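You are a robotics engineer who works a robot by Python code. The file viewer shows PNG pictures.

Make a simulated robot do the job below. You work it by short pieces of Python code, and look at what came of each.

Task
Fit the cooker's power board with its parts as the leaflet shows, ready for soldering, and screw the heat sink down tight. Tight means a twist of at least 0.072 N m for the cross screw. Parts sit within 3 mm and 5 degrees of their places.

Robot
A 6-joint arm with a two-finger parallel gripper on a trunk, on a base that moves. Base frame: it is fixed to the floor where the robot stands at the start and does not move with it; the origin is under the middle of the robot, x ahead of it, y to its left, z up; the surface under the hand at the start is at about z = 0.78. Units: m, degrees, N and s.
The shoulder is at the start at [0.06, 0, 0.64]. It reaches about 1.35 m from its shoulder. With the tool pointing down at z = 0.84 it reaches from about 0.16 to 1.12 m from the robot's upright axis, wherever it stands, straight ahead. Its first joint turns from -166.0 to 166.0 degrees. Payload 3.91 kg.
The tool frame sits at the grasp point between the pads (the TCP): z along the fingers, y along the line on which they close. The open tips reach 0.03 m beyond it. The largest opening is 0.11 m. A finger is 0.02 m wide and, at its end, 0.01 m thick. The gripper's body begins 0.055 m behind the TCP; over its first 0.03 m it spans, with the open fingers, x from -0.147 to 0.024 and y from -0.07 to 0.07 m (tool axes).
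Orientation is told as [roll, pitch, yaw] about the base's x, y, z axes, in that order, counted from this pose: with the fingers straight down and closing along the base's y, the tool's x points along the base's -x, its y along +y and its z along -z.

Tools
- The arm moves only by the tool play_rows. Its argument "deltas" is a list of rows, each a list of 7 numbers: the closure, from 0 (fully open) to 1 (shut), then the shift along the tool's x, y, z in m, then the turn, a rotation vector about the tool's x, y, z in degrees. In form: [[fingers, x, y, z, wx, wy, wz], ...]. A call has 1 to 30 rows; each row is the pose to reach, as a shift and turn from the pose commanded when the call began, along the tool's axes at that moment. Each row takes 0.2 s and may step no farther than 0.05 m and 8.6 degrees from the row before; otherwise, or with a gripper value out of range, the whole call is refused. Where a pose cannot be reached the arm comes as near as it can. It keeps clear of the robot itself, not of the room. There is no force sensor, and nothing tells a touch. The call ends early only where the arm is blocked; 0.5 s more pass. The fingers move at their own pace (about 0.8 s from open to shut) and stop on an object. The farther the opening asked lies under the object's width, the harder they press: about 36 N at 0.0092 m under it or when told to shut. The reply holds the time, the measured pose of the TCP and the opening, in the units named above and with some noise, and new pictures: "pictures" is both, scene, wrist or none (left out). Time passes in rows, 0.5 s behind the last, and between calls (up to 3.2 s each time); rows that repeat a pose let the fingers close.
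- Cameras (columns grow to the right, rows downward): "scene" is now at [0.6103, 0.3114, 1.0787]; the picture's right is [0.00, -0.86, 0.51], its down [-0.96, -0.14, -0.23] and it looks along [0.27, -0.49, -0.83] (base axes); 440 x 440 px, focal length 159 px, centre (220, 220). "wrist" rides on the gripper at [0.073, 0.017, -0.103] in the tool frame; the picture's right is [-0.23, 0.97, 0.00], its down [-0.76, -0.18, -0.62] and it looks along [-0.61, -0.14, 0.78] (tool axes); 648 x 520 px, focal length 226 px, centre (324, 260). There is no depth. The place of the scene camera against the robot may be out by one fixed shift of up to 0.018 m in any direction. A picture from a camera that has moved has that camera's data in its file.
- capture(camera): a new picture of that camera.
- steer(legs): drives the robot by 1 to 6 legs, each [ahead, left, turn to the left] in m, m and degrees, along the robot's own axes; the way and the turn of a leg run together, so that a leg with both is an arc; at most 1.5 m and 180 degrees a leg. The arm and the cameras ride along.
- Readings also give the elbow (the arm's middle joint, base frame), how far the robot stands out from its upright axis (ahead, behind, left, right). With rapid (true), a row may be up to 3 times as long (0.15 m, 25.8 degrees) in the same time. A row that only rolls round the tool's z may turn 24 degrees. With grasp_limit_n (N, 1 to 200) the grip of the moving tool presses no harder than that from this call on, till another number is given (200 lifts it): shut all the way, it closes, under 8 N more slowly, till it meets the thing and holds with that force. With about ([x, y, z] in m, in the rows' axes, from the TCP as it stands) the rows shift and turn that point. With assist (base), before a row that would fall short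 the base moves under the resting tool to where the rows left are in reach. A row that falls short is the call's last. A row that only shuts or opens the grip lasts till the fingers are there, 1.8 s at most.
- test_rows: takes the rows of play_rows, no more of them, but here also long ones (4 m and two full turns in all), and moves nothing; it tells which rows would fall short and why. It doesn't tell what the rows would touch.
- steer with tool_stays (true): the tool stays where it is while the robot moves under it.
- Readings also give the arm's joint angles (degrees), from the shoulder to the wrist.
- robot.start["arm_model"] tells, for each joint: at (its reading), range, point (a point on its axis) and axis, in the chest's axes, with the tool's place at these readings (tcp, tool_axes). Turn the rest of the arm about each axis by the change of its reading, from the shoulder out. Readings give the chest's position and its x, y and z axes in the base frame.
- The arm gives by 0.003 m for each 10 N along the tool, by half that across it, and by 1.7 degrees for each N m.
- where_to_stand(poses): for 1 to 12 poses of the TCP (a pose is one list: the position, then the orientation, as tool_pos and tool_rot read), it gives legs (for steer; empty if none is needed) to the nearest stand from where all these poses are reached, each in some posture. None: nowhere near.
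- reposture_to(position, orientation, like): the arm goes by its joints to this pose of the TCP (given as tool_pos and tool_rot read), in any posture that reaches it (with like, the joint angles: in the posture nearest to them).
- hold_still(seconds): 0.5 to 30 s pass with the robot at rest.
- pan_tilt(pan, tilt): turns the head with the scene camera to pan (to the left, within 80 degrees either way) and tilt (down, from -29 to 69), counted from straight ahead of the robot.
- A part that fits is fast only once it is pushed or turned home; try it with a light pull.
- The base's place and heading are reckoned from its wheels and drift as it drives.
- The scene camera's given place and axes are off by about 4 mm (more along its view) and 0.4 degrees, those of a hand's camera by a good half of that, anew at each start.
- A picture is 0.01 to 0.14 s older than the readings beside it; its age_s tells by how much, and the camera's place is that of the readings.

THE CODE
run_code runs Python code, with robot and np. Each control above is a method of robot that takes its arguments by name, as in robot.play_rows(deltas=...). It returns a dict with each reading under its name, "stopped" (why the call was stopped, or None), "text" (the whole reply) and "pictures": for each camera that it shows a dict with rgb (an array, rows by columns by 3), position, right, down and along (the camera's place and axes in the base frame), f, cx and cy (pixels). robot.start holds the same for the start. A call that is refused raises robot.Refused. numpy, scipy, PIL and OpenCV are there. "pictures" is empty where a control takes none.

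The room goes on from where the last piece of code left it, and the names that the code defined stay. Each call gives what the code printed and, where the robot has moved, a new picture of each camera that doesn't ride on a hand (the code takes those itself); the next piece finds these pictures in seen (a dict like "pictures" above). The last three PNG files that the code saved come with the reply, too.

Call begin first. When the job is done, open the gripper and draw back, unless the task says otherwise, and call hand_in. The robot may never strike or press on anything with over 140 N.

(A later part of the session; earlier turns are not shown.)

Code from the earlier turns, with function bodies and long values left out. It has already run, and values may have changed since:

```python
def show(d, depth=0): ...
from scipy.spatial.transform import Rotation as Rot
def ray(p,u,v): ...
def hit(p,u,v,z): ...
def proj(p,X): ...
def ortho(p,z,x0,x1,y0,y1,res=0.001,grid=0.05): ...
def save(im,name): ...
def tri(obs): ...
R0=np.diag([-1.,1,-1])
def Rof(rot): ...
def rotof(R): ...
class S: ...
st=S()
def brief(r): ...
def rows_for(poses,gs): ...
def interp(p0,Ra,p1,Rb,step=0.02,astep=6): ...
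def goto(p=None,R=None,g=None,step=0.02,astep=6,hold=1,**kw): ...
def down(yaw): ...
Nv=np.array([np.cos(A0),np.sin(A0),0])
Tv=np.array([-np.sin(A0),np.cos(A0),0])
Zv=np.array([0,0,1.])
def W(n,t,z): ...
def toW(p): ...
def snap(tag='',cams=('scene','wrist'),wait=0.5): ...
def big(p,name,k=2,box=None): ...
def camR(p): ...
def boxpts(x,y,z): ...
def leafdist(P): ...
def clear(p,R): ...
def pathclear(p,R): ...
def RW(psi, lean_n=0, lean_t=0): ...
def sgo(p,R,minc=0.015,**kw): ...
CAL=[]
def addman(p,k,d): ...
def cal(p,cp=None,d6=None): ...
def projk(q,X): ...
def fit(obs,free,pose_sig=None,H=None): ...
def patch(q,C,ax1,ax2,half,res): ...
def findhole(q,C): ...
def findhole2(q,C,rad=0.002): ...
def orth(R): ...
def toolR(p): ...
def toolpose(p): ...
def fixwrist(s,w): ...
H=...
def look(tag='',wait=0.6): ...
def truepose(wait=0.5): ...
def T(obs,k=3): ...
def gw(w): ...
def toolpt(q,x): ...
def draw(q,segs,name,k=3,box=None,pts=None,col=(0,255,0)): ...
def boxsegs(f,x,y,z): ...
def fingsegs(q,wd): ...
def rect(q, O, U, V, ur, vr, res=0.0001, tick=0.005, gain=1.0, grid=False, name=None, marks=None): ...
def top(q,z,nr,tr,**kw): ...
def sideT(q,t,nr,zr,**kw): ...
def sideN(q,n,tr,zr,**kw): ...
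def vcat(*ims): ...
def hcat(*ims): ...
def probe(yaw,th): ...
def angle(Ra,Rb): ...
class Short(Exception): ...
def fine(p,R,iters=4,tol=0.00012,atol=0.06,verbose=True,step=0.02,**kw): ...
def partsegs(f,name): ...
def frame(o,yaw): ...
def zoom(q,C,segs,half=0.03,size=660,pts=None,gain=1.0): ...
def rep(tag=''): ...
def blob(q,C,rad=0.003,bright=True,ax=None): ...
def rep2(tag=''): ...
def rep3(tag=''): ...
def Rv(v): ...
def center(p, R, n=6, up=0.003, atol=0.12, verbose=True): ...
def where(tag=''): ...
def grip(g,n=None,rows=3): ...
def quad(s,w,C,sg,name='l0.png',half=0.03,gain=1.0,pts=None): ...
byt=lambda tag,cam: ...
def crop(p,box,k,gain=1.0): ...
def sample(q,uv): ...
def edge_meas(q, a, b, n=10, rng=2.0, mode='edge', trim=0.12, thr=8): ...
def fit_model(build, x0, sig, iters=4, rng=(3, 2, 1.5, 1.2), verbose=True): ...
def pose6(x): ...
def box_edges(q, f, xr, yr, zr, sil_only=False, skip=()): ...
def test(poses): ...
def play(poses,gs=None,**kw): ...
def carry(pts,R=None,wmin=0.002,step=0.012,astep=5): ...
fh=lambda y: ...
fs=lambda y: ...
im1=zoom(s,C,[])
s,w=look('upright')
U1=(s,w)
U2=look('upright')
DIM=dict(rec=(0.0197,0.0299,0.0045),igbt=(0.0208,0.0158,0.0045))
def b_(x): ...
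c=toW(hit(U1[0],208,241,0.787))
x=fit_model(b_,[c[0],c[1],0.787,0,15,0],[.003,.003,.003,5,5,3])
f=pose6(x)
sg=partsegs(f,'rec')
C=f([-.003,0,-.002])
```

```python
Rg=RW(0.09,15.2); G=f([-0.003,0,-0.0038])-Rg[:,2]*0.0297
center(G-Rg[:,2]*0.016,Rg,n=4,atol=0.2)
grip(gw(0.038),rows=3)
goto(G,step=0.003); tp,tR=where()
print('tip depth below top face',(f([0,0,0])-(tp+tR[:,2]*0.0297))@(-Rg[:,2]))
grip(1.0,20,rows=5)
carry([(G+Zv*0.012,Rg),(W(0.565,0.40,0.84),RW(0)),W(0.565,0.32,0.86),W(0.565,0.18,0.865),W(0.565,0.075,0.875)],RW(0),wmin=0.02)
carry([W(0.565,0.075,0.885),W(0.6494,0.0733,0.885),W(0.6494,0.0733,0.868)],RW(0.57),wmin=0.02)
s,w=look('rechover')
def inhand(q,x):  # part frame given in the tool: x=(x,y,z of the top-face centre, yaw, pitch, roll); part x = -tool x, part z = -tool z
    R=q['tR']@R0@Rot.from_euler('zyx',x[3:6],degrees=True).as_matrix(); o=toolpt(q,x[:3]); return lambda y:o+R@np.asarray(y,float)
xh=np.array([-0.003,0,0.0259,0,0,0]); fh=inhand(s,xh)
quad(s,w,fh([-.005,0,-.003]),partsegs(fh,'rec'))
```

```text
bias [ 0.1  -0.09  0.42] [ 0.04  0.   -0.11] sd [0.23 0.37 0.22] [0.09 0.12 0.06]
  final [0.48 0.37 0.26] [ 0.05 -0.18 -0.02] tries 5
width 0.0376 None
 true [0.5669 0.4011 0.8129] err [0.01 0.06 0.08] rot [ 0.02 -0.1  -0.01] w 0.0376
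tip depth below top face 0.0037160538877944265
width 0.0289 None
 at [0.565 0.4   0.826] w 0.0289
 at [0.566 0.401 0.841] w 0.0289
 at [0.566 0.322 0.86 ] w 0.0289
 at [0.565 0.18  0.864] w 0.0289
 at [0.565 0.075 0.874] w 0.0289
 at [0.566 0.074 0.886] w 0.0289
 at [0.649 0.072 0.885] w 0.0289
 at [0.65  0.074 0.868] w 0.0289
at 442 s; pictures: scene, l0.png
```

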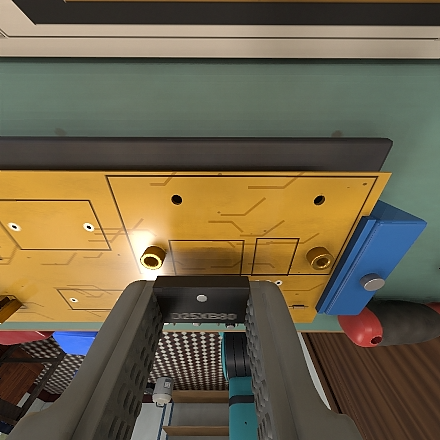

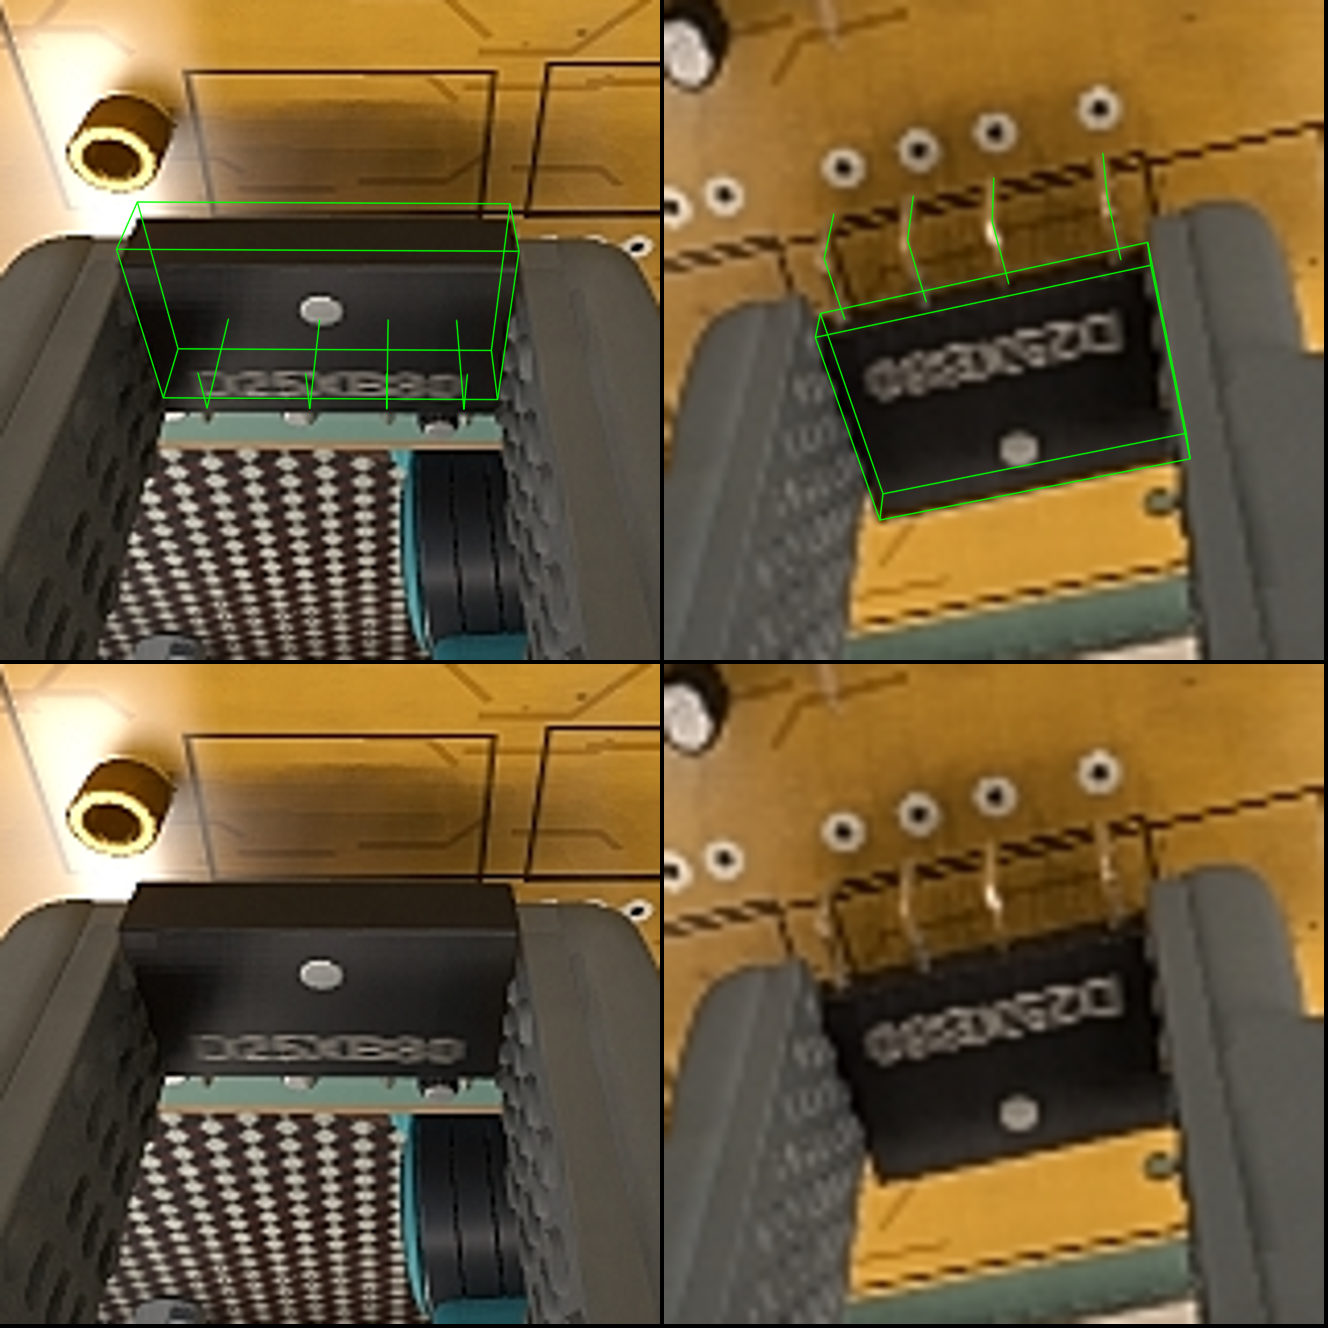

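```python
def fit_chip(s,w,name,x0,dotx):
    L,Wd,Hh=DIM[name]; a=L/2; b=Wd/2*0.8
    def b_(x):
        f=inhand(s,x)
        return [(s,f([a,-b,-Hh]),f([a,b,-Hh]),'edge'),(s,f([-a,-b,0]),f([-a,b,0]),'edge'),(w,f([a,-b,0]),f([a,b,0]),'edge'),(w,f([-a,-b,-Hh]),f([-a,b,-Hh]),'edge')]
    x=fit_model(b_,x0,[.002,1e-6,.002,1,3,1],rng=(3.5,2,1.5,1.2))
    f=inhand(s,x); C0=f([dotx,0,0]); a_=blob(s,C0); b2=blob(w,C0)
    X,res=tri([(s,*projk(s,a_)),(w,*projk(w,b2))]); d=s['tR'].T@(X-s['tp'])
    print('dot in tool',(d*1000).round(2),'model',(s['tR'].T@(C0-s['tp'])*1000).round(2),res)
    x[1]+=d[1]-(s['tR'].T@(C0-s['tp']))[1]
    print('in hand',(x[:3]*1000).round(2),x[3:].round(2)); return x
xh=fit_chip(s,w,'rec',[-0.003,0,0.025,0,0,0],0.0051)
fh=inhand(s,xh)
for y in (0.0125,-0.0125): print('tip',toW(fh([-.016,y,-.0115])))
print(toW(H['r1']),toW(H['r4']))
quad(s,w,fh([-.005,0,-.003]),partsegs(fh,'rec')+fingsegs(s,s['width']))
# boss heights
def circ_edges(q,c,r_,n=12,a0=0,a1=360):
    an=np.radians(np.linspace(a0,a1,n+1)); P=[c+r_*(Nv*np.cos(a)+Tv*np.sin(a)) for a in an]
    return [(P[i],P[i+1]) for i in range(n)]
vs=[cal(CAL[i]['scene']) for i in (1,5,6,7,9)]
ims=[]
for c in (W(0.6552,0.0964,0.825),W(0.6559,0.0244,0.825)):
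    row=[top(q,0.825,(toW(c)[0]-.01,toW(c)[0]+.01),(toW(c)[1]-.01,toW(c)[1]+.01),res=0.00008,marks=[(toW(c)[1],toW(c)[0],0.0045),(toW(c)[1],toW(c)[0],0.00275)]) for q in vs]
    ims.append(hcat(*row))
save(vcat(*ims),'l1.png')
```

```text
fit n 39 med px 0.19
dot in tool [-7.73 -0.06 24.6 ] model [-7.86  0.12 25.07] [array([-0.1, -0. ]), array([-0.,  0.])]
in hand [-2.77 -0.18 24.97] [1.38 1.18 1.11]
tip [0.6358 0.0854 0.8312]
tip [0.6367 0.0604 0.8307]
[0.6363 0.0858 0.8199] [0.6365 0.0608 0.82  ]
at 442 s; pictures: l0.png, l1.png
```

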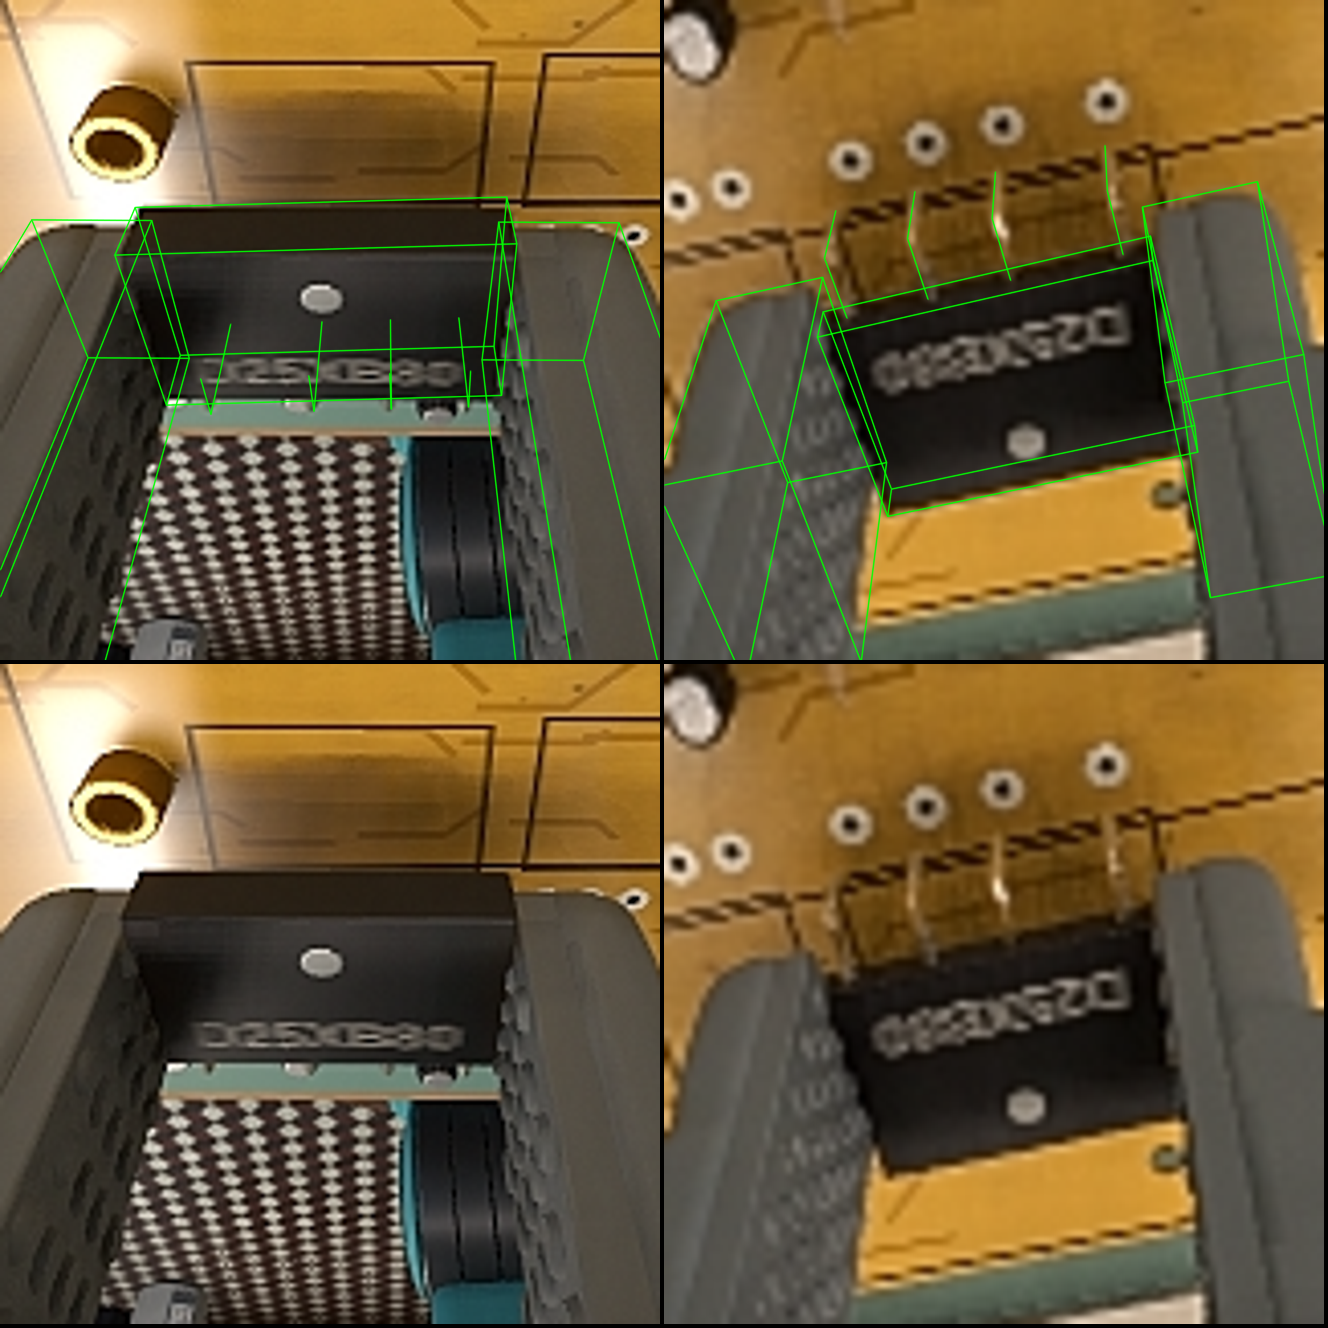

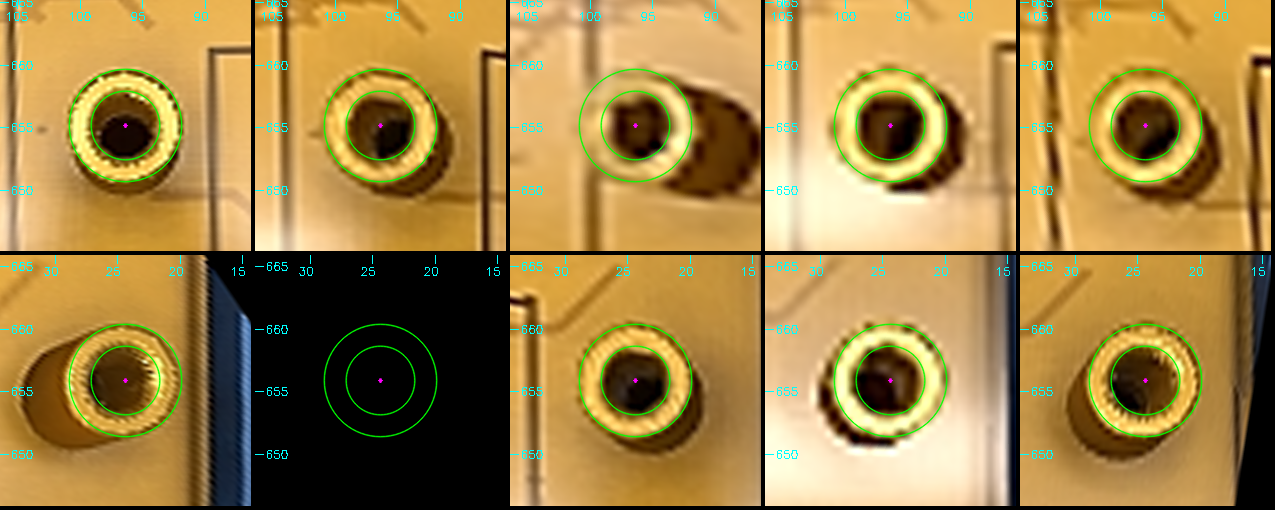

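```python
def fit_chip(s,w,name,x0,dotx,rng=(1.5,1.2,1.0,1.0)):
    L,Wd,Hh=DIM[name]; a=L/2; b=Wd/2*0.8
    def b_(x):
        f=inhand(s,x)
        return [(s,f([a,-b,-Hh]),f([a,b,-Hh]),'edge'),(s,f([a,-b,0]),f([a,b,0]),'edge'),(s,f([-a,-b,0]),f([-a,b,0]),'edge'),(w,f([a,-b,0]),f([a,b,0]),'edge'),(w,f([-a,-b,-Hh]),f([-a,b,-Hh]),'edge')]
    x=fit_model(b_,x0,[.001,1e-6,.001,0.2,2,0.2],rng=rng)
    f=inhand(s,x); C0=f([dotx,0,0.0003]); a_=blob(s,C0); b2=blob(w,C0)
    X,res=tri([(s,*projk(s,a_)),(w,*projk(w,b2))]); d=s['tR'].T@(X-s['tp'])
    print('dot in tool',(d*1000).round(2),'model',(s['tR'].T@(C0-s['tp'])*1000).round(2),res)
    x[1]+=d[1]-(s['tR'].T@(C0-s['tp']))[1]
    print('in hand',(x[:3]*1000).round(2),x[3:].round(2)); return x
xh=np.array([-0.00263,-0.00006,0.0249,0,0,0])
RB=RW(0.57)
def tipoff(xh,lx,R):
    return inhand(dict(tp=np.zeros(3),tR=R),xh)([lx,0,-.0115])
Hrec=(H['r1']+H['r4'])/2
P0=Hrec-tipoff(xh,-.016,RB); print(toW(P0))
center(P0+Zv*0.0025,RB,n=8,atol=0.15)
s,w=look('rec2mm'); xh2=fit_chip(s,w,'rec',xh,0.0051); fh=inhand(s,xh2)
for y in (0.0125,-0.0125): print('tip',toW(fh([-.016,y,-.0115])))
quad(s,w,fh([-.008,0,-.003]),partsegs(fh,'rec'),half=0.022,pts=[H[k] for k in ('r1','r2','r3','r4')])
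```

```text
[0.6498 0.0735 0.8563]
  bias [0.48 0.65 0.03] [-0.02  0.01  0.1 ] sd [0.3  0.39 0.22] [0.14 0.14 0.12]
  final [ 0.58  0.42 -0.19] [0.1  0.04 0.08] tries 2
fit n 49 med px 0.2
dot in tool [-7.71 -0.06 24.62] model [-7.73 -0.05 24.59] [array([-0., -0.]), array([-0.,  0.])]
in hand [-2.63 -0.07 24.85] [0.08 0.38 0.07]
tip [0.6367 0.0863 0.8224]
tip [0.637  0.0613 0.8224]
at 459 s; pictures: scene, l0.png
```

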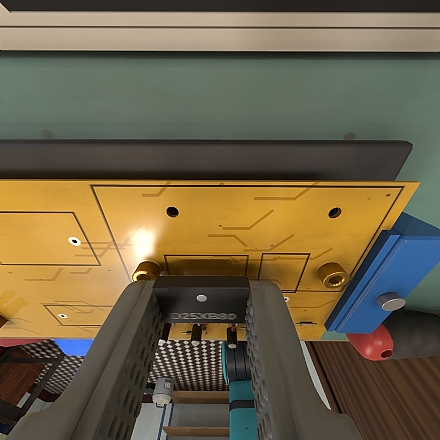

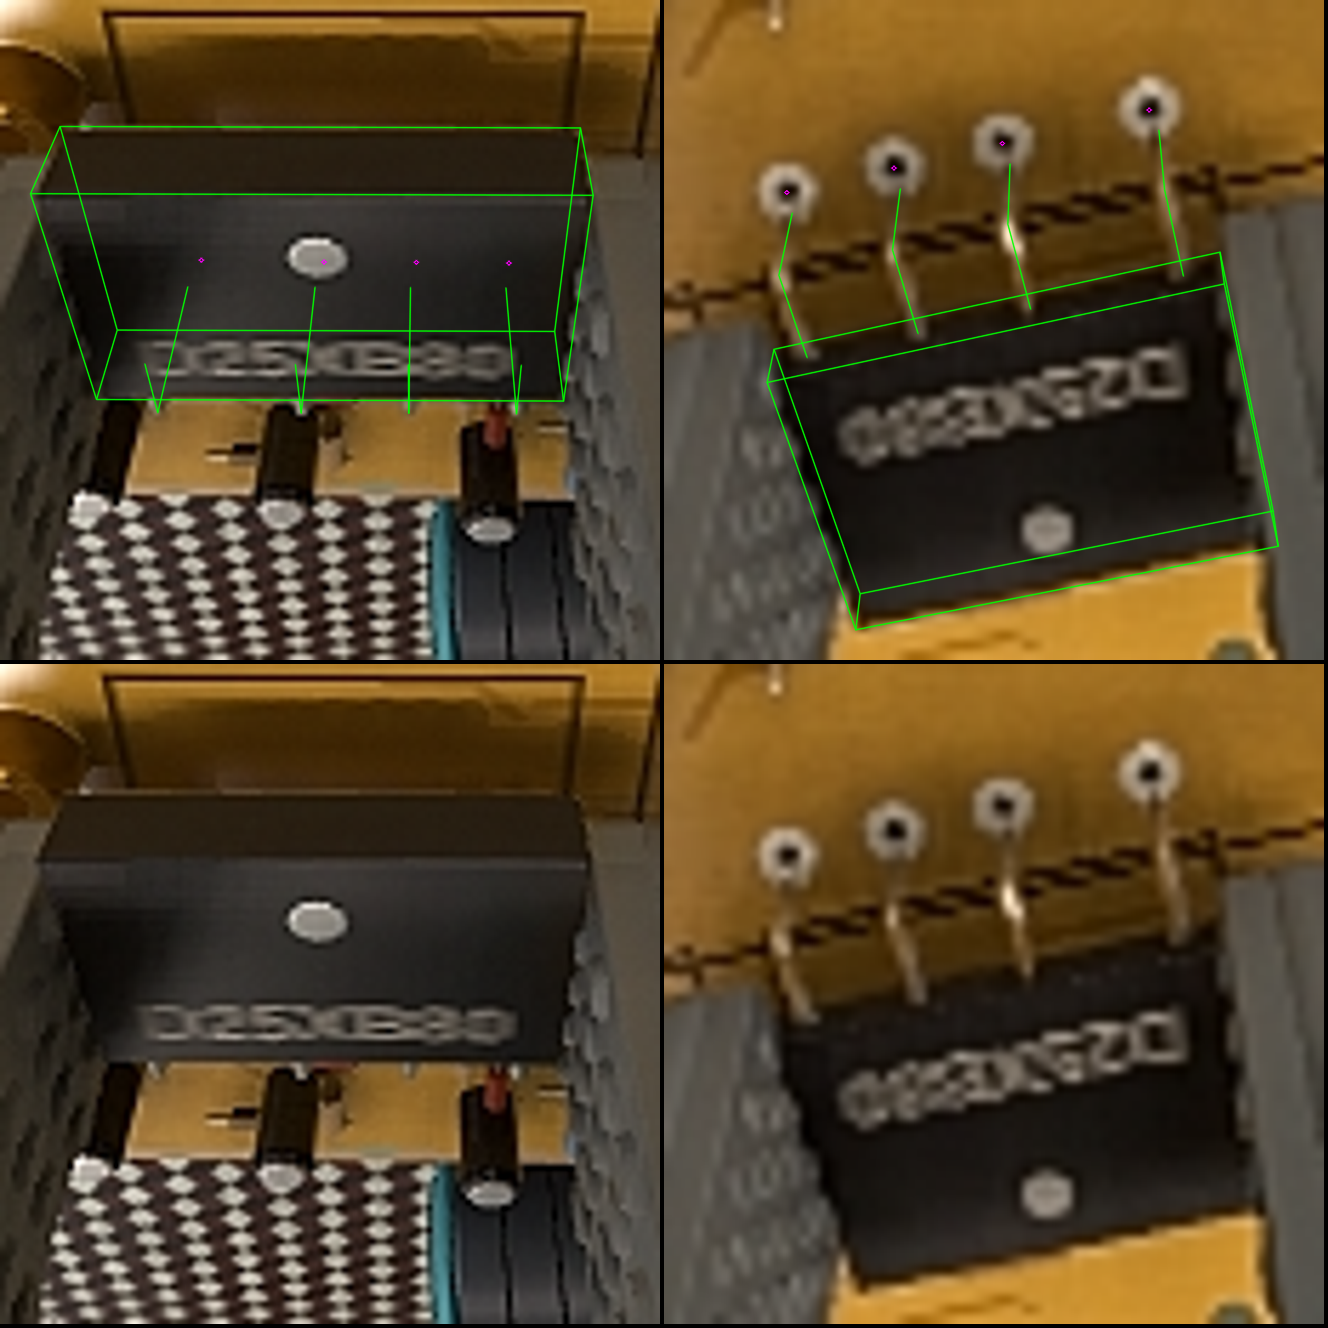

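```python
def settle_xy(p,R,tol=0.0002,tries=12,up=0.002):
    for i in range(tries):
        play([(p+Zv*up,R)]*2+[(p,R)]*2)
        tp,tR=truepose(0.5); e=toW(tp-p)
        print('  ',(e*1000).round(2),end='')
        if np.hypot(e[0],e[1])<tol: break
    print(); return tp,tR
xh=xh2; P0=Hrec-tipoff(xh,-.016,RB)
settle_xy(P0+Zv*0.0012,RB)
play([(P0-Zv*0.0013,RB)]*2); where()
s,w=look('recin'); xh2=fit_chip(s,w,'rec',xh,0.0051); fh=inhand(s,xh2)
for y in (0.0125,-0.0125): print('tip',toW(fh([-.016,y,-.0115])))
quad(s,w,fh([-.008,0,-.003]),partsegs(fh,'rec'),half=0.022,pts=[H[k] for k in ('r1','r2','r3','r4')])
```

```text
[ 0.5  -0.14  0.02]   [ 0.75 -0.1  -0.04]   [-0.2  -0.09  0.26]   [0.05 0.35 0.07]   [ 0.21 -0.12 -0.04]   [ 0.34 -0.06  0.16]   [ 0.43 -0.09  0.26]   [-0.52 -0.08  0.37]   [-0.3  -0.68  0.07]   [ 0.03 -0.32 -0.17]   [ 0.14 -0.31 -0.03]   [ 0.19  0.18 -0.19]
 true [0.65   0.0732 0.8553] err [ 0.11 -0.26  0.44] rot [0.11 0.13 0.02] w 0.0289
fit n 50 med px 0.17
dot in tool [-7.7  -0.06 24.63] model [-7.69 -0.06 24.59] [array([-0., -0.]), array([-0.,  0.])]
in hand [-2.59 -0.07 24.85] [0.06 0.41 0.02]
tip [0.6363 0.0856 0.8191]
tip [0.6366 0.0606 0.8191]
at 477 s; pictures: scene, l0.png
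```

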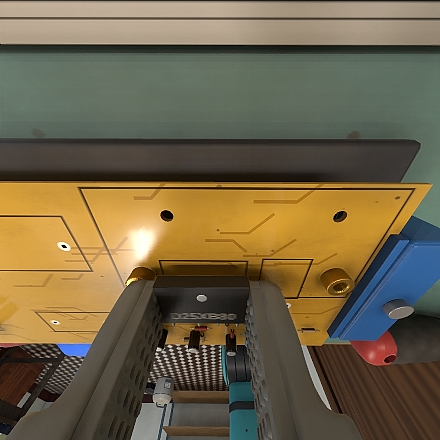

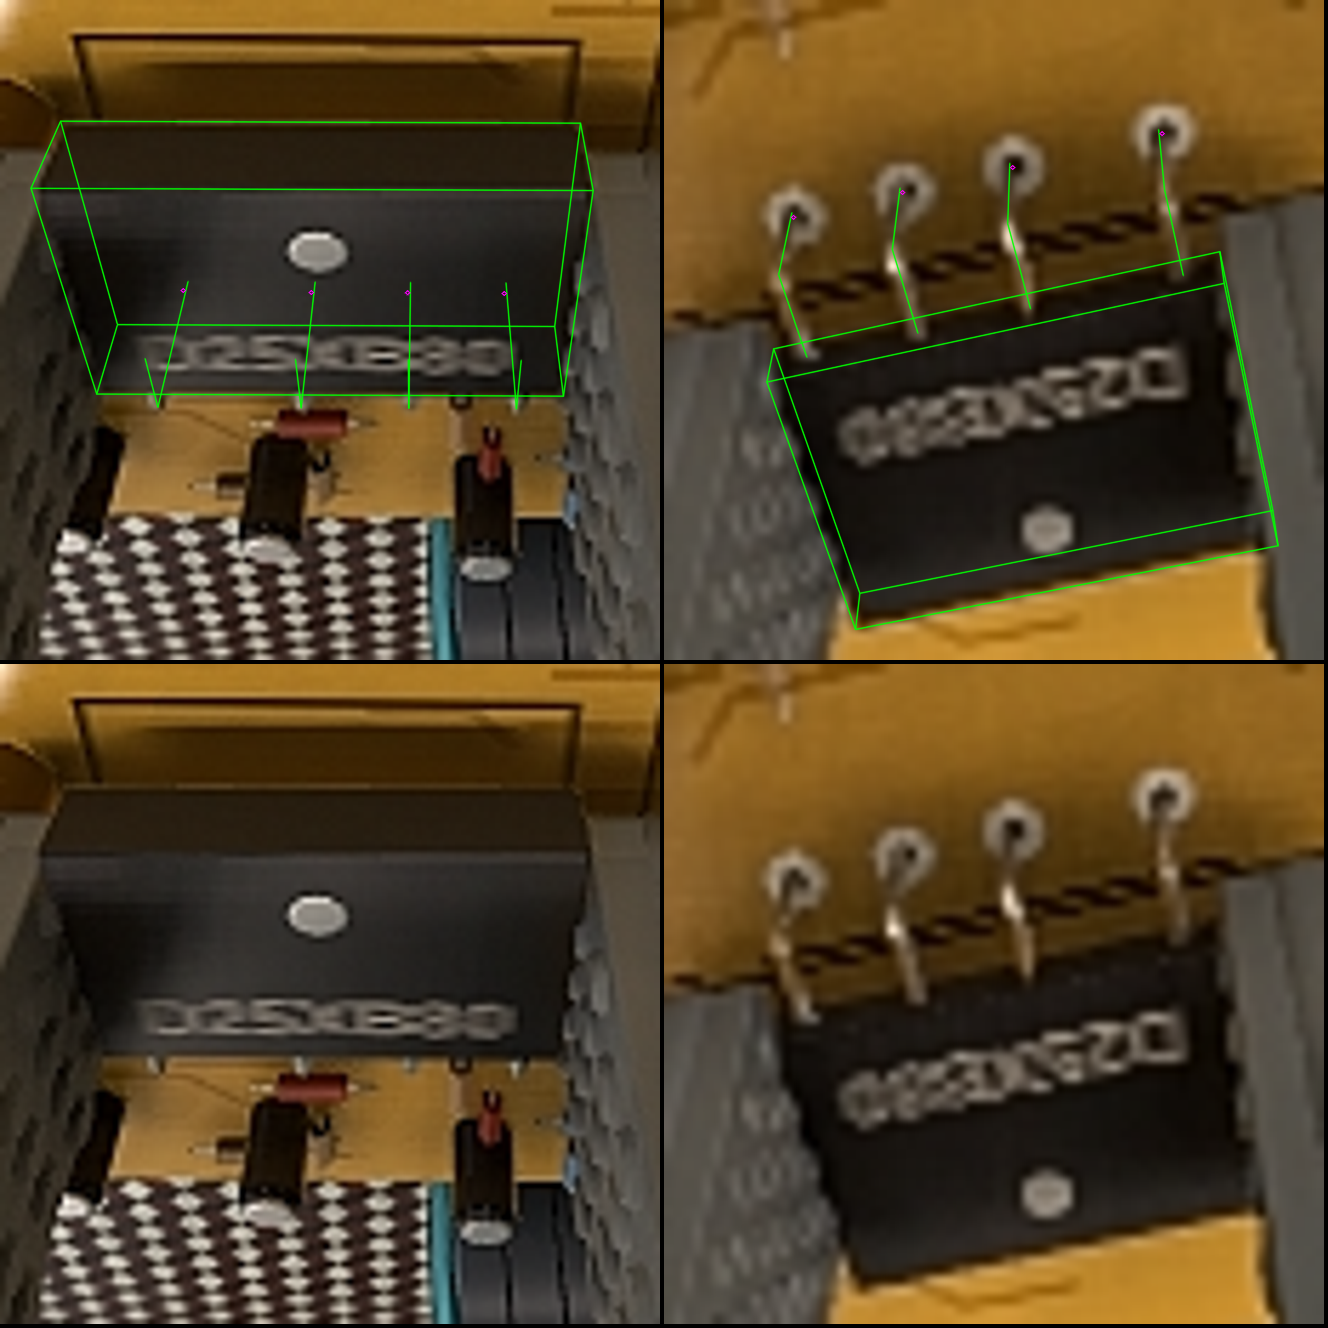

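```python
p=st.p.copy(); p[2]=0.8537
play([(p,RB)]*2); where()
s,w=look('recin'); xh2=fit_chip(s,w,'rec',xh,0.0051); fh=inhand(s,xh2)
for y in (0.0125,-0.0125): print('tip',toW(fh([-.016,y,-.0115])))
grip(gw(0.036),rows=4)
goto(st.p+Zv*0.012,step=0.004)
s,w=look('recrel')
RECF=pose6([*toW(Hrec+Rot.from_euler('z',19.57,degrees=True).as_matrix()@[0.016,0,0])[:2],0.8245,0.57,0,0])
quad(s,w,RECF([-.005,0,0]),partsegs(RECF,'rec'),half=0.025)
```

```text
true [0.65   0.0733 0.855 ] err [ 0.15 -0.18  1.31] rot [0.04 0.12 0.  ] w 0.0289
fit n 50 med px 0.19
dot in tool [-7.7  -0.07 24.63] model [-7.69 -0.06 24.6 ] [array([-0., -0.]), array([-0.,  0.])]
in hand [-2.59 -0.08 24.85] [0.08 0.48 0.05]
tip [0.6363 0.0856 0.8188]
tip [0.6366 0.0606 0.8188]
width 0.0359 None
at 482 s; pictures: scene, l0.png
```

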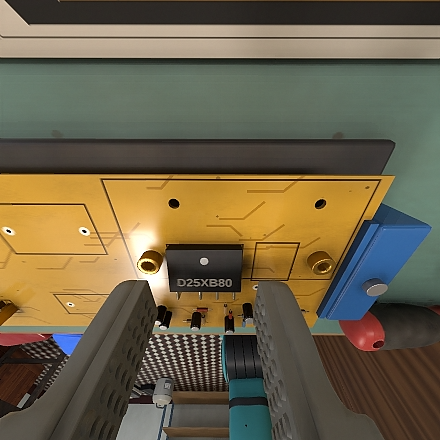

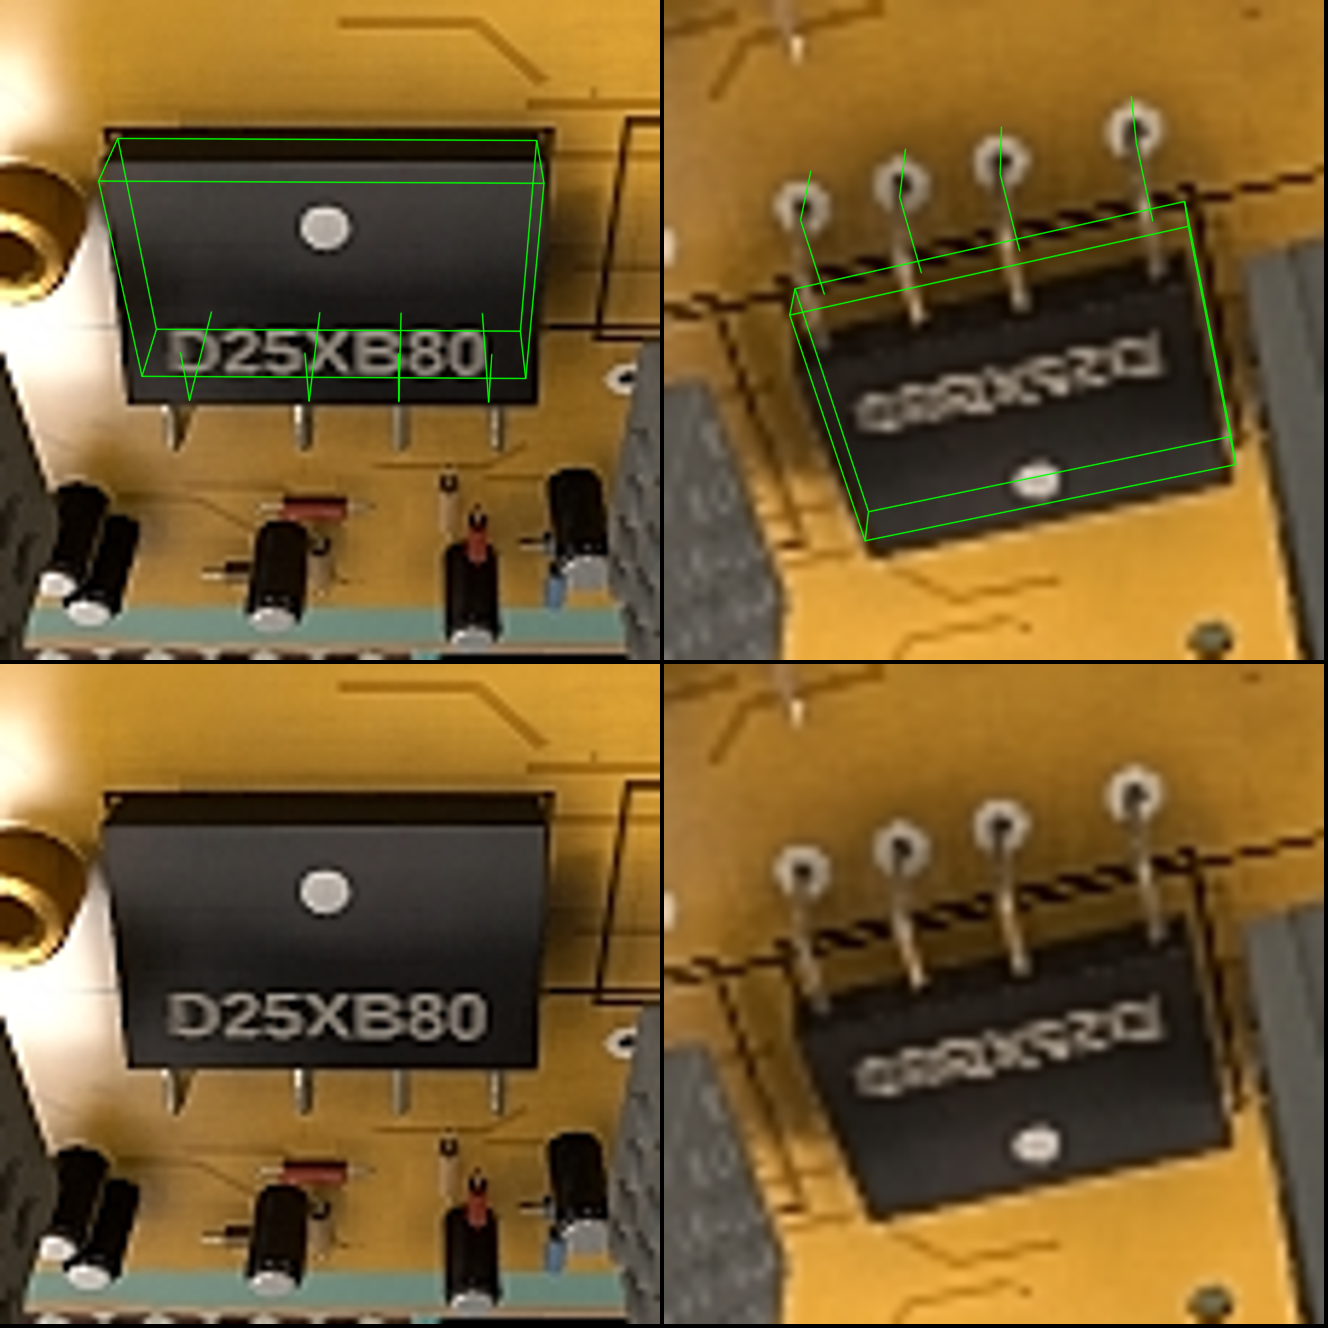

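```python
def fit_on_board(views,name,x0,dotx,sig=(.002,.001,.003,1,6,1),rng=(2.5,1.5,1.2,1.0)):
    L,Wd,Hh=DIM[name]
    def b_(x):
        f=pose6(x); return sum([box_edges(q,f,(-L/2,L/2),(-Wd/2,Wd/2),(-Hh,0),False) for q in views],[])
    x=fit_model(b_,x0,sig,rng=rng); f=pose6(x); C0=f([dotx,0,0.0003])
    X,res=tri([(q,*projk(q,blob(q,C0))) for q in views])
    print(name,x.round(4),'dot',toW(X),'model',toW(C0)); return x
x=fit_on_board((s,w),'rec',[0.6545,0.0735,0.827,0.57,13,0],0.0051)
f=pose6(x); print('tips',toW(f([-.016,.0125,-.0115])),toW(f([-.016,-.0125,-.0115])),'front top',toW(f([-.01,0,0])))
quad(s,w,f([-.005,0,0]),partsegs(f,'rec'),half=0.025)
```

```text
fit n 132 med px 0.17
rec [ 0.6546  0.0732  0.8266  0.619  12.5472  0.2084] dot [0.6596 0.0733 0.8258] model [0.6596 0.0732 0.8258]
tips [0.6363 0.0855 0.8189] [0.6366 0.0605 0.8188] front top [0.6448 0.0731 0.8288]
at 482 s; pictures: l0.png
```

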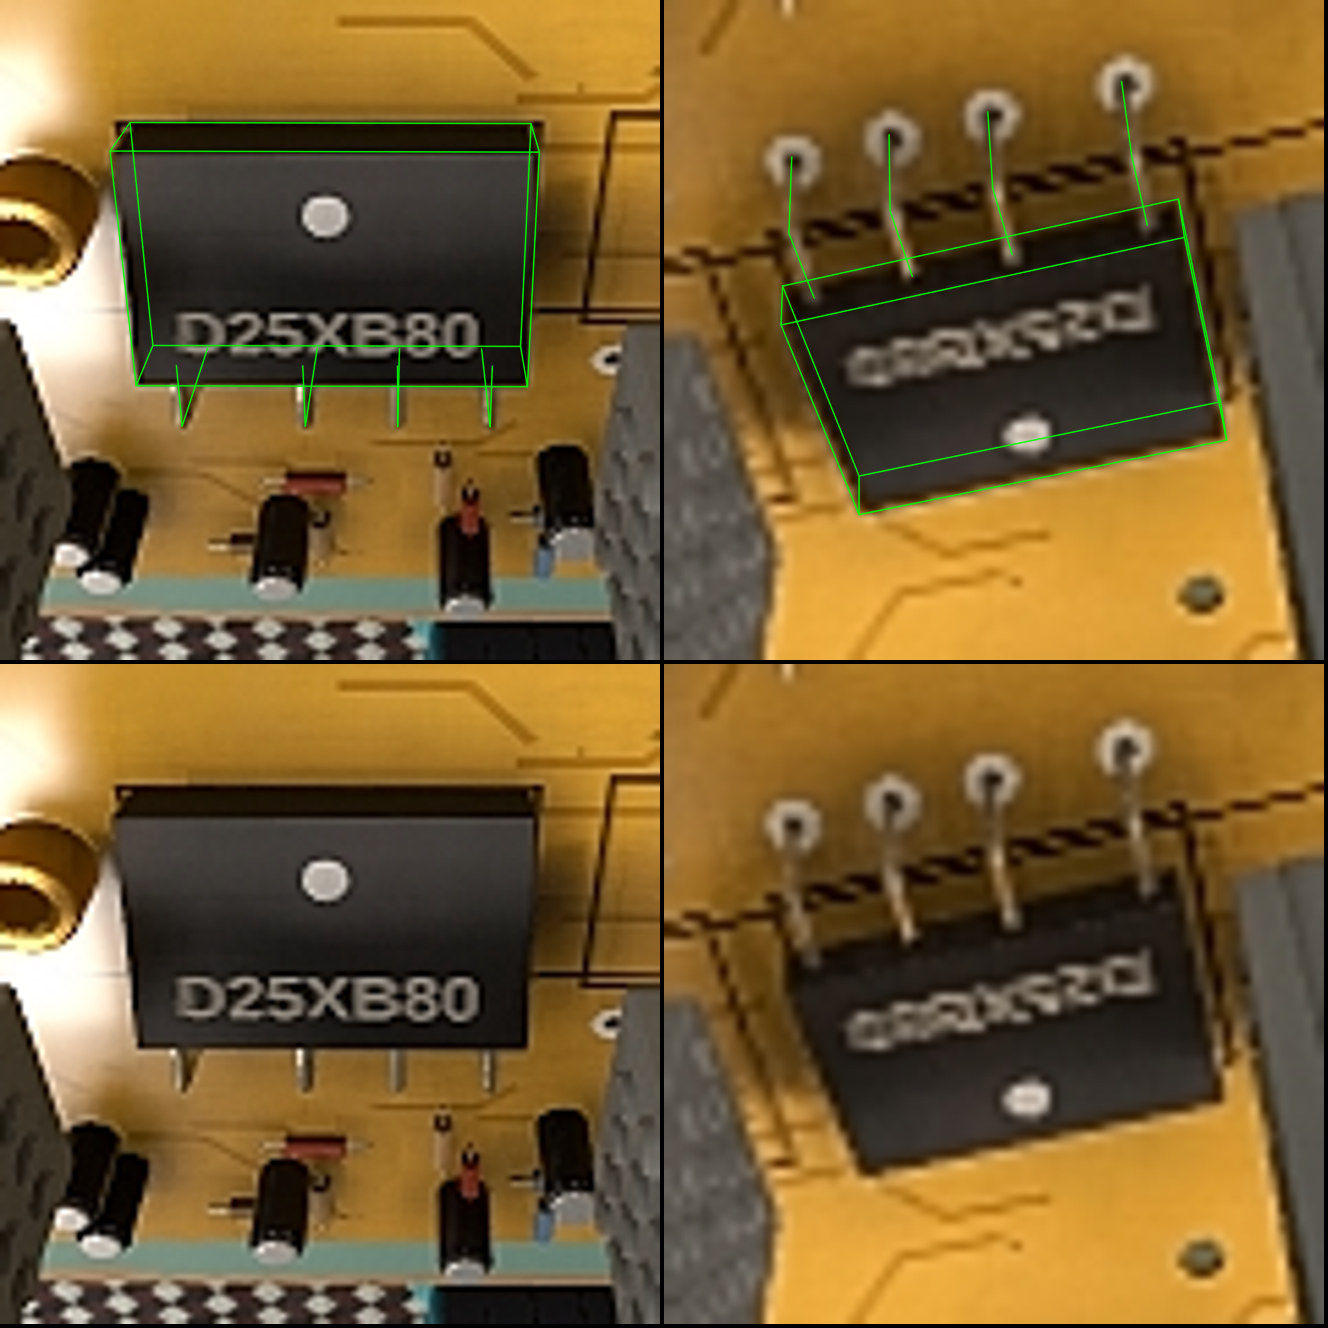

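```python
goto(W(0.650,0.0733,0.868)); grip(gw(0.006),rows=4)
goto(W(0.650,0.0733,0.8605),step=0.003); where()
for k in range(1,6):
    z=0.8588-0.0012*k; n=0.650-min(0.0023,0.00064*k)
    play([(W(n,0.0733,z),RB)]*2); where('z %.4f'%z)
goto(W(0.6477,0.0733,0.868),step=0.004); grip(gw(0.05),rows=3)
s,w=look('recpush')
x=fit_on_board((s,w),'rec',[0.6525,0.0733,0.8247,0.57,1,0],0.0051)
f=pose6(x); quad(s,w,f([-.005,0,0]),partsegs(f,'rec'),half=0.025)
```

```text
width 0.0062 None
 true [0.6501 0.0734 0.8604] err [ 0.05  0.07 -0.11] rot [-0.08  0.09  0.01] w 0.0062
z 0.8576 true [0.6501 0.0729 0.859 ] err [ 0.75 -0.36  1.4 ] rot [-0.04  0.11  0.01] w 0.0062
z 0.8564 true [0.6497 0.0732 0.8585] err [ 0.99 -0.14  2.1 ] rot [-0.11 -0.01  0.02] w 0.0062
z 0.8552 true [0.6494 0.0732 0.858 ] err [ 1.37 -0.05  2.76] rot [-0.13 -0.05  0.02] w 0.0062
z 0.8540 true [0.6491 0.0733 0.8577] err [ 1.41 -0.01  3.68] rot [-0.13 -0.25  0.02] w 0.0062
z 0.8528 true [0.6491 0.0734 0.8574] err [1.39 0.08 4.6 ] rot [-0.13 -0.11  0.02] w 0.0062
width 0.0505 None
Traceback (most recent call last):
  File "code49", line 9, in <module>
    x=fit_on_board((s,w),'rec',[0.6525,0.0733,0.8247,0.57,1,0],0.0051)
  File "code48", line 6, in fit_on_board
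    x=fit_model(b_,x0,sig,rng=rng); f=pose6(x); C0=f([dotx,0,0.0003])
  File "code35", line 37, in fit_model
    sol=least_squares(res,x,loss='soft_l1',x_scale=sig); x=sol.x
ValueError: could not broadcast input array from shape (122,) into shape (140,)
at 494 s; pictures: scene
```

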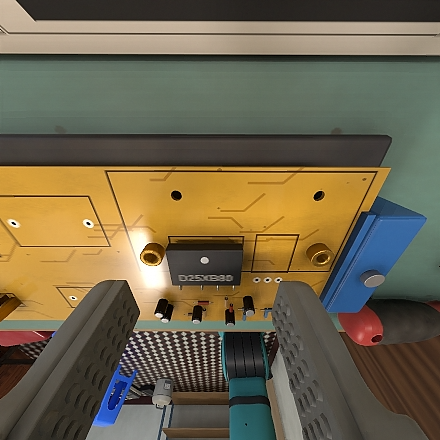

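```python
def box_edge_list(q,f,xr,yr,zr,sil_only=False):
    return [(a,b) for _,a,b,_ in _bx(q,f,xr,yr,zr,sil_only)]
def _bx(q,f,xr,yr,zr,sil_only):
    rs=(xr,yr,zr); ctr=f([np.mean(r_) for r_ in rs]); vis={}
    for ax in range(3):
        for j in range(2):
            c=[np.mean(r_) for r_ in rs]; c[ax]=rs[ax][j]; c=f(c); nn=c-ctr; nn/=np.linalg.norm(nn); v=q['position']-c
            vis[ax,j]=(v@nn)/np.linalg.norm(v)
    out=[]
    for ax in range(3):
        o1,o2=[k for k in range(3) if k!=ax]
        for i in range(2):
            for j in range(2):
                v1,v2=vis[o1,i]>0,vis[o2,j]>0
                if not(v1 or v2): continue
                if v1 and v2 and (sil_only or min(vis[o1,i],vis[o2,j])<0.35): continue
                a=[0,0,0];a[o1]=rs[o1][i];a[o2]=rs[o2][j]; b=list(a); a[ax]=rs[ax][0]; b[ax]=rs[ax][1]
                out.append((q,a,b,'edge'))
    return out
def fit_box(views,x0,sig,xr,yr,zr,rng=(2.5,1.5,1.2,1.0),sil=False,mk=None,keep=None):
    mk=mk or pose6
    E=sum([_bx(q,mk(x0),xr,yr,zr,sil) for q in views],[])
    if keep: E=[e for e in E if keep(*e[:3])]
    def b_(x):
        f=mk(x); return [(q,f(a),f(b),m) for q,a,b,m in E]
    return fit_model(b_,x0,sig,rng=rng)
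def fit_on_board(views,name,x0,dotx,sig=(.002,.001,.003,1,6,1),rng=(2.5,1.5,1.2,1.0)):
    L,Wd,Hh=DIM[name]
    x=fit_box(views,x0,sig,(-L/2,L/2),(-Wd/2,Wd/2),(-Hh,0),rng); f=pose6(x); C0=f([dotx,0,0.0003])
    X,res=tri([(q,*projk(q,blob(q,C0))) for q in views])
    print(name,x.round(4),'dot',toW(X),'model',toW(C0)); return x
x=fit_on_board((s,w),'rec',[0.654,0.0733,0.826,0.57,8,0],0.0051)
f=pose6(x); print('tips',toW(f([-.016,.0125,-.0115])),toW(f([-.016,-.0125,-.0115])),'front top',toW(f([-.01,0,0])))
quad(s,w,f([-.005,0,0]),partsegs(f,'rec'),half=0.025)
```

```text
fit n 120 med px 0.29
rec [ 0.6552  0.0733  0.8262  0.2568 12.0658 -0.2986] dot [0.6579 0.0736 0.8276] model [0.6603 0.0734 0.8255]
tips [0.6371 0.0857 0.8183] [0.6373 0.0607 0.8184] front top [0.6455 0.0733 0.8283]
at 494 s; pictures: l0.png
```

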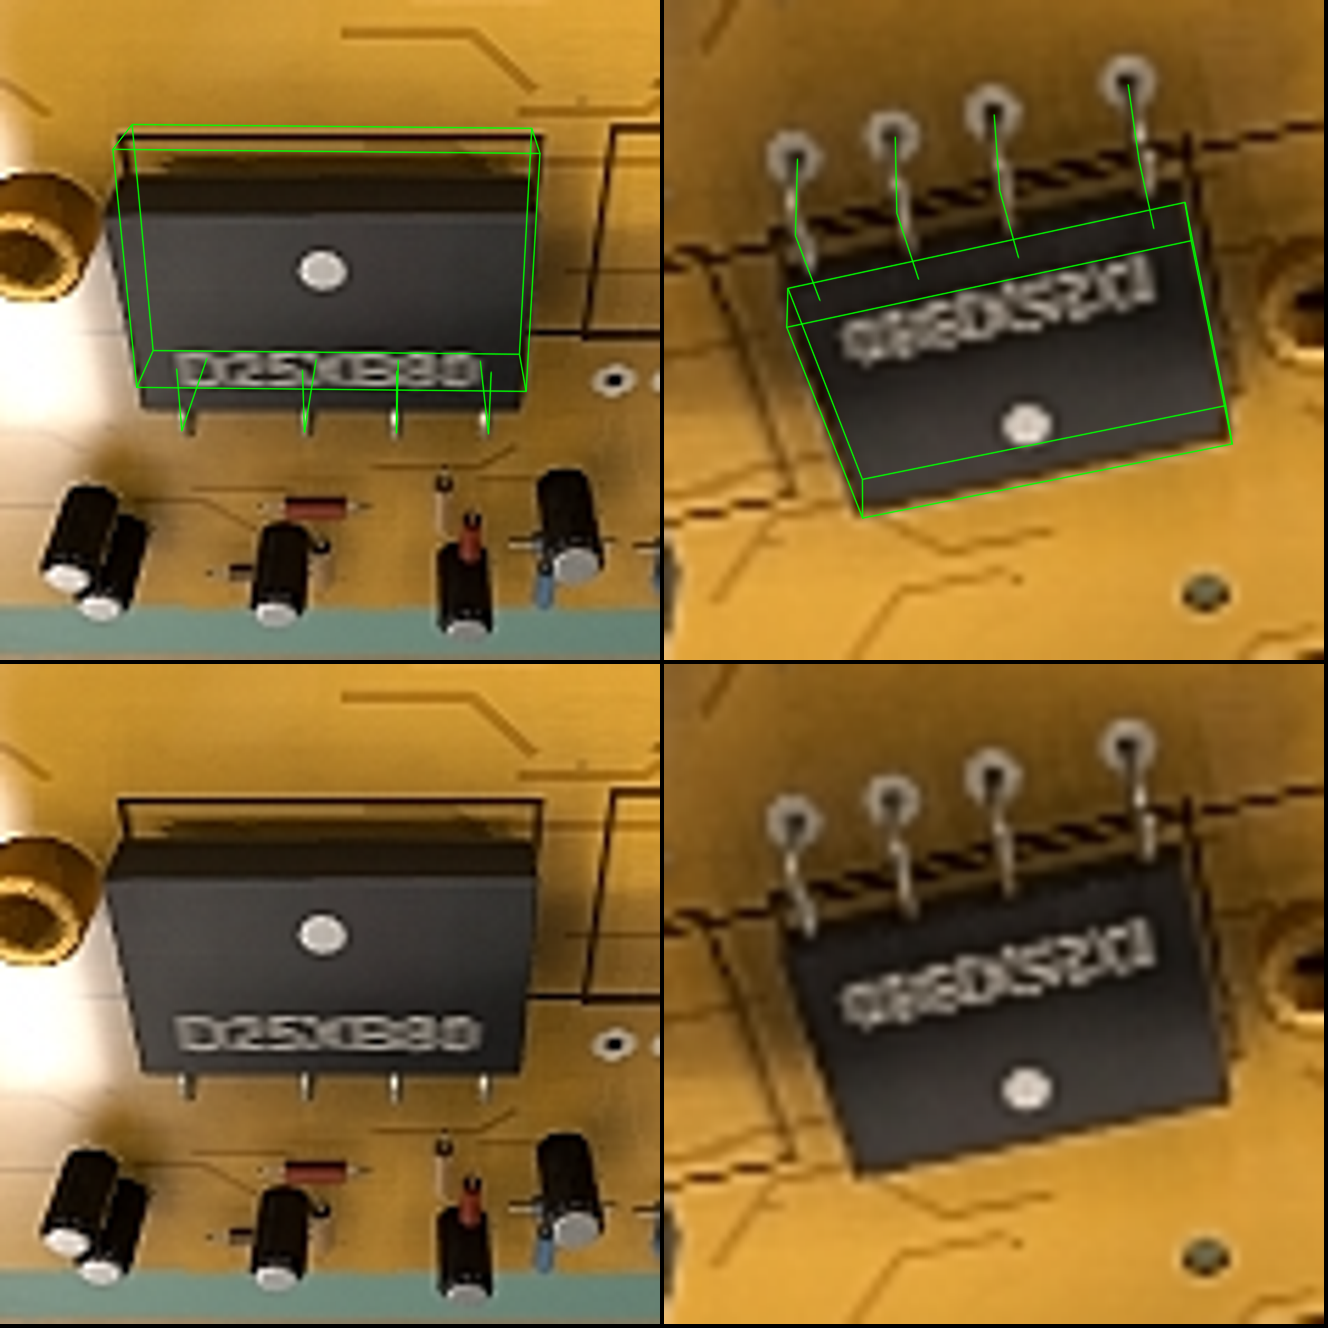

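```python
goto(W(0.645,0.0733,0.868)); grip(gw(0.006),rows=4)
goto(W(0.645,0.0733,0.8595),step=0.003); where()
def press(n,t,z0,zhome,R,fmax=30,dz=0.0012,extra=1):
    z=z0; home=0
    while True:
        z-=dz; play([(W(n,t,z),R)]*2,tol=(0.03,3)); tp,tR=truepose(0.5); F=(tp[2]-z)/0.0003
        print('cmd %.4f true %s F %.0f'%(z,toW(tp).round(4),F))
        if tp[2]<zhome+0.0002: home+=1
        if home>extra or F>fmax: return tp
press(0.645,0.0733,0.857,0.8545,RB,fmax=30)
goto(W(0.6477,0.0733,0.868),step=0.004); grip(gw(0.05),rows=3)
s,w=look('recpush')
x=fit_on_board((s,w),'rec',[0.6525,0.0733,0.825,0.57,0,0],0.0051)
f=pose6(x); quad(s,w,f([-.005,0,0]),partsegs(f,'rec'),half=0.025)
```

```text
width 0.0062 None
 true [0.6453 0.0735 0.8589] err [ 0.3   0.16 -0.58] rot [0.06 0.13 0.03] w 0.0062
cmd 0.8558 true [0.646  0.0732 0.8579] F 7
cmd 0.8546 true [0.646  0.0732 0.8577] F 10
cmd 0.8534 true [0.6464 0.0732 0.8573] F 13
cmd 0.8522 true [0.6464 0.0733 0.8572] F 17
cmd 0.8510 true [0.6462 0.0734 0.8569] F 20
cmd 0.8498 true [0.6451 0.0734 0.8547] F 16
cmd 0.8486 true [0.6451 0.0734 0.8547] F 20
cmd 0.8474 true [0.6451 0.0733 0.8547] F 24
cmd 0.8462 true [0.6451 0.0733 0.8547] F 28
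width 0.0502 None
fit n 129 med px 0.21
rec [0.6524 0.0736 0.8246 1.5661 0.1328 0.1433] dot [0.6574 0.0737 0.8248] model [0.6575 0.0737 0.8249]
at 511 s; pictures: scene, l0.png
```

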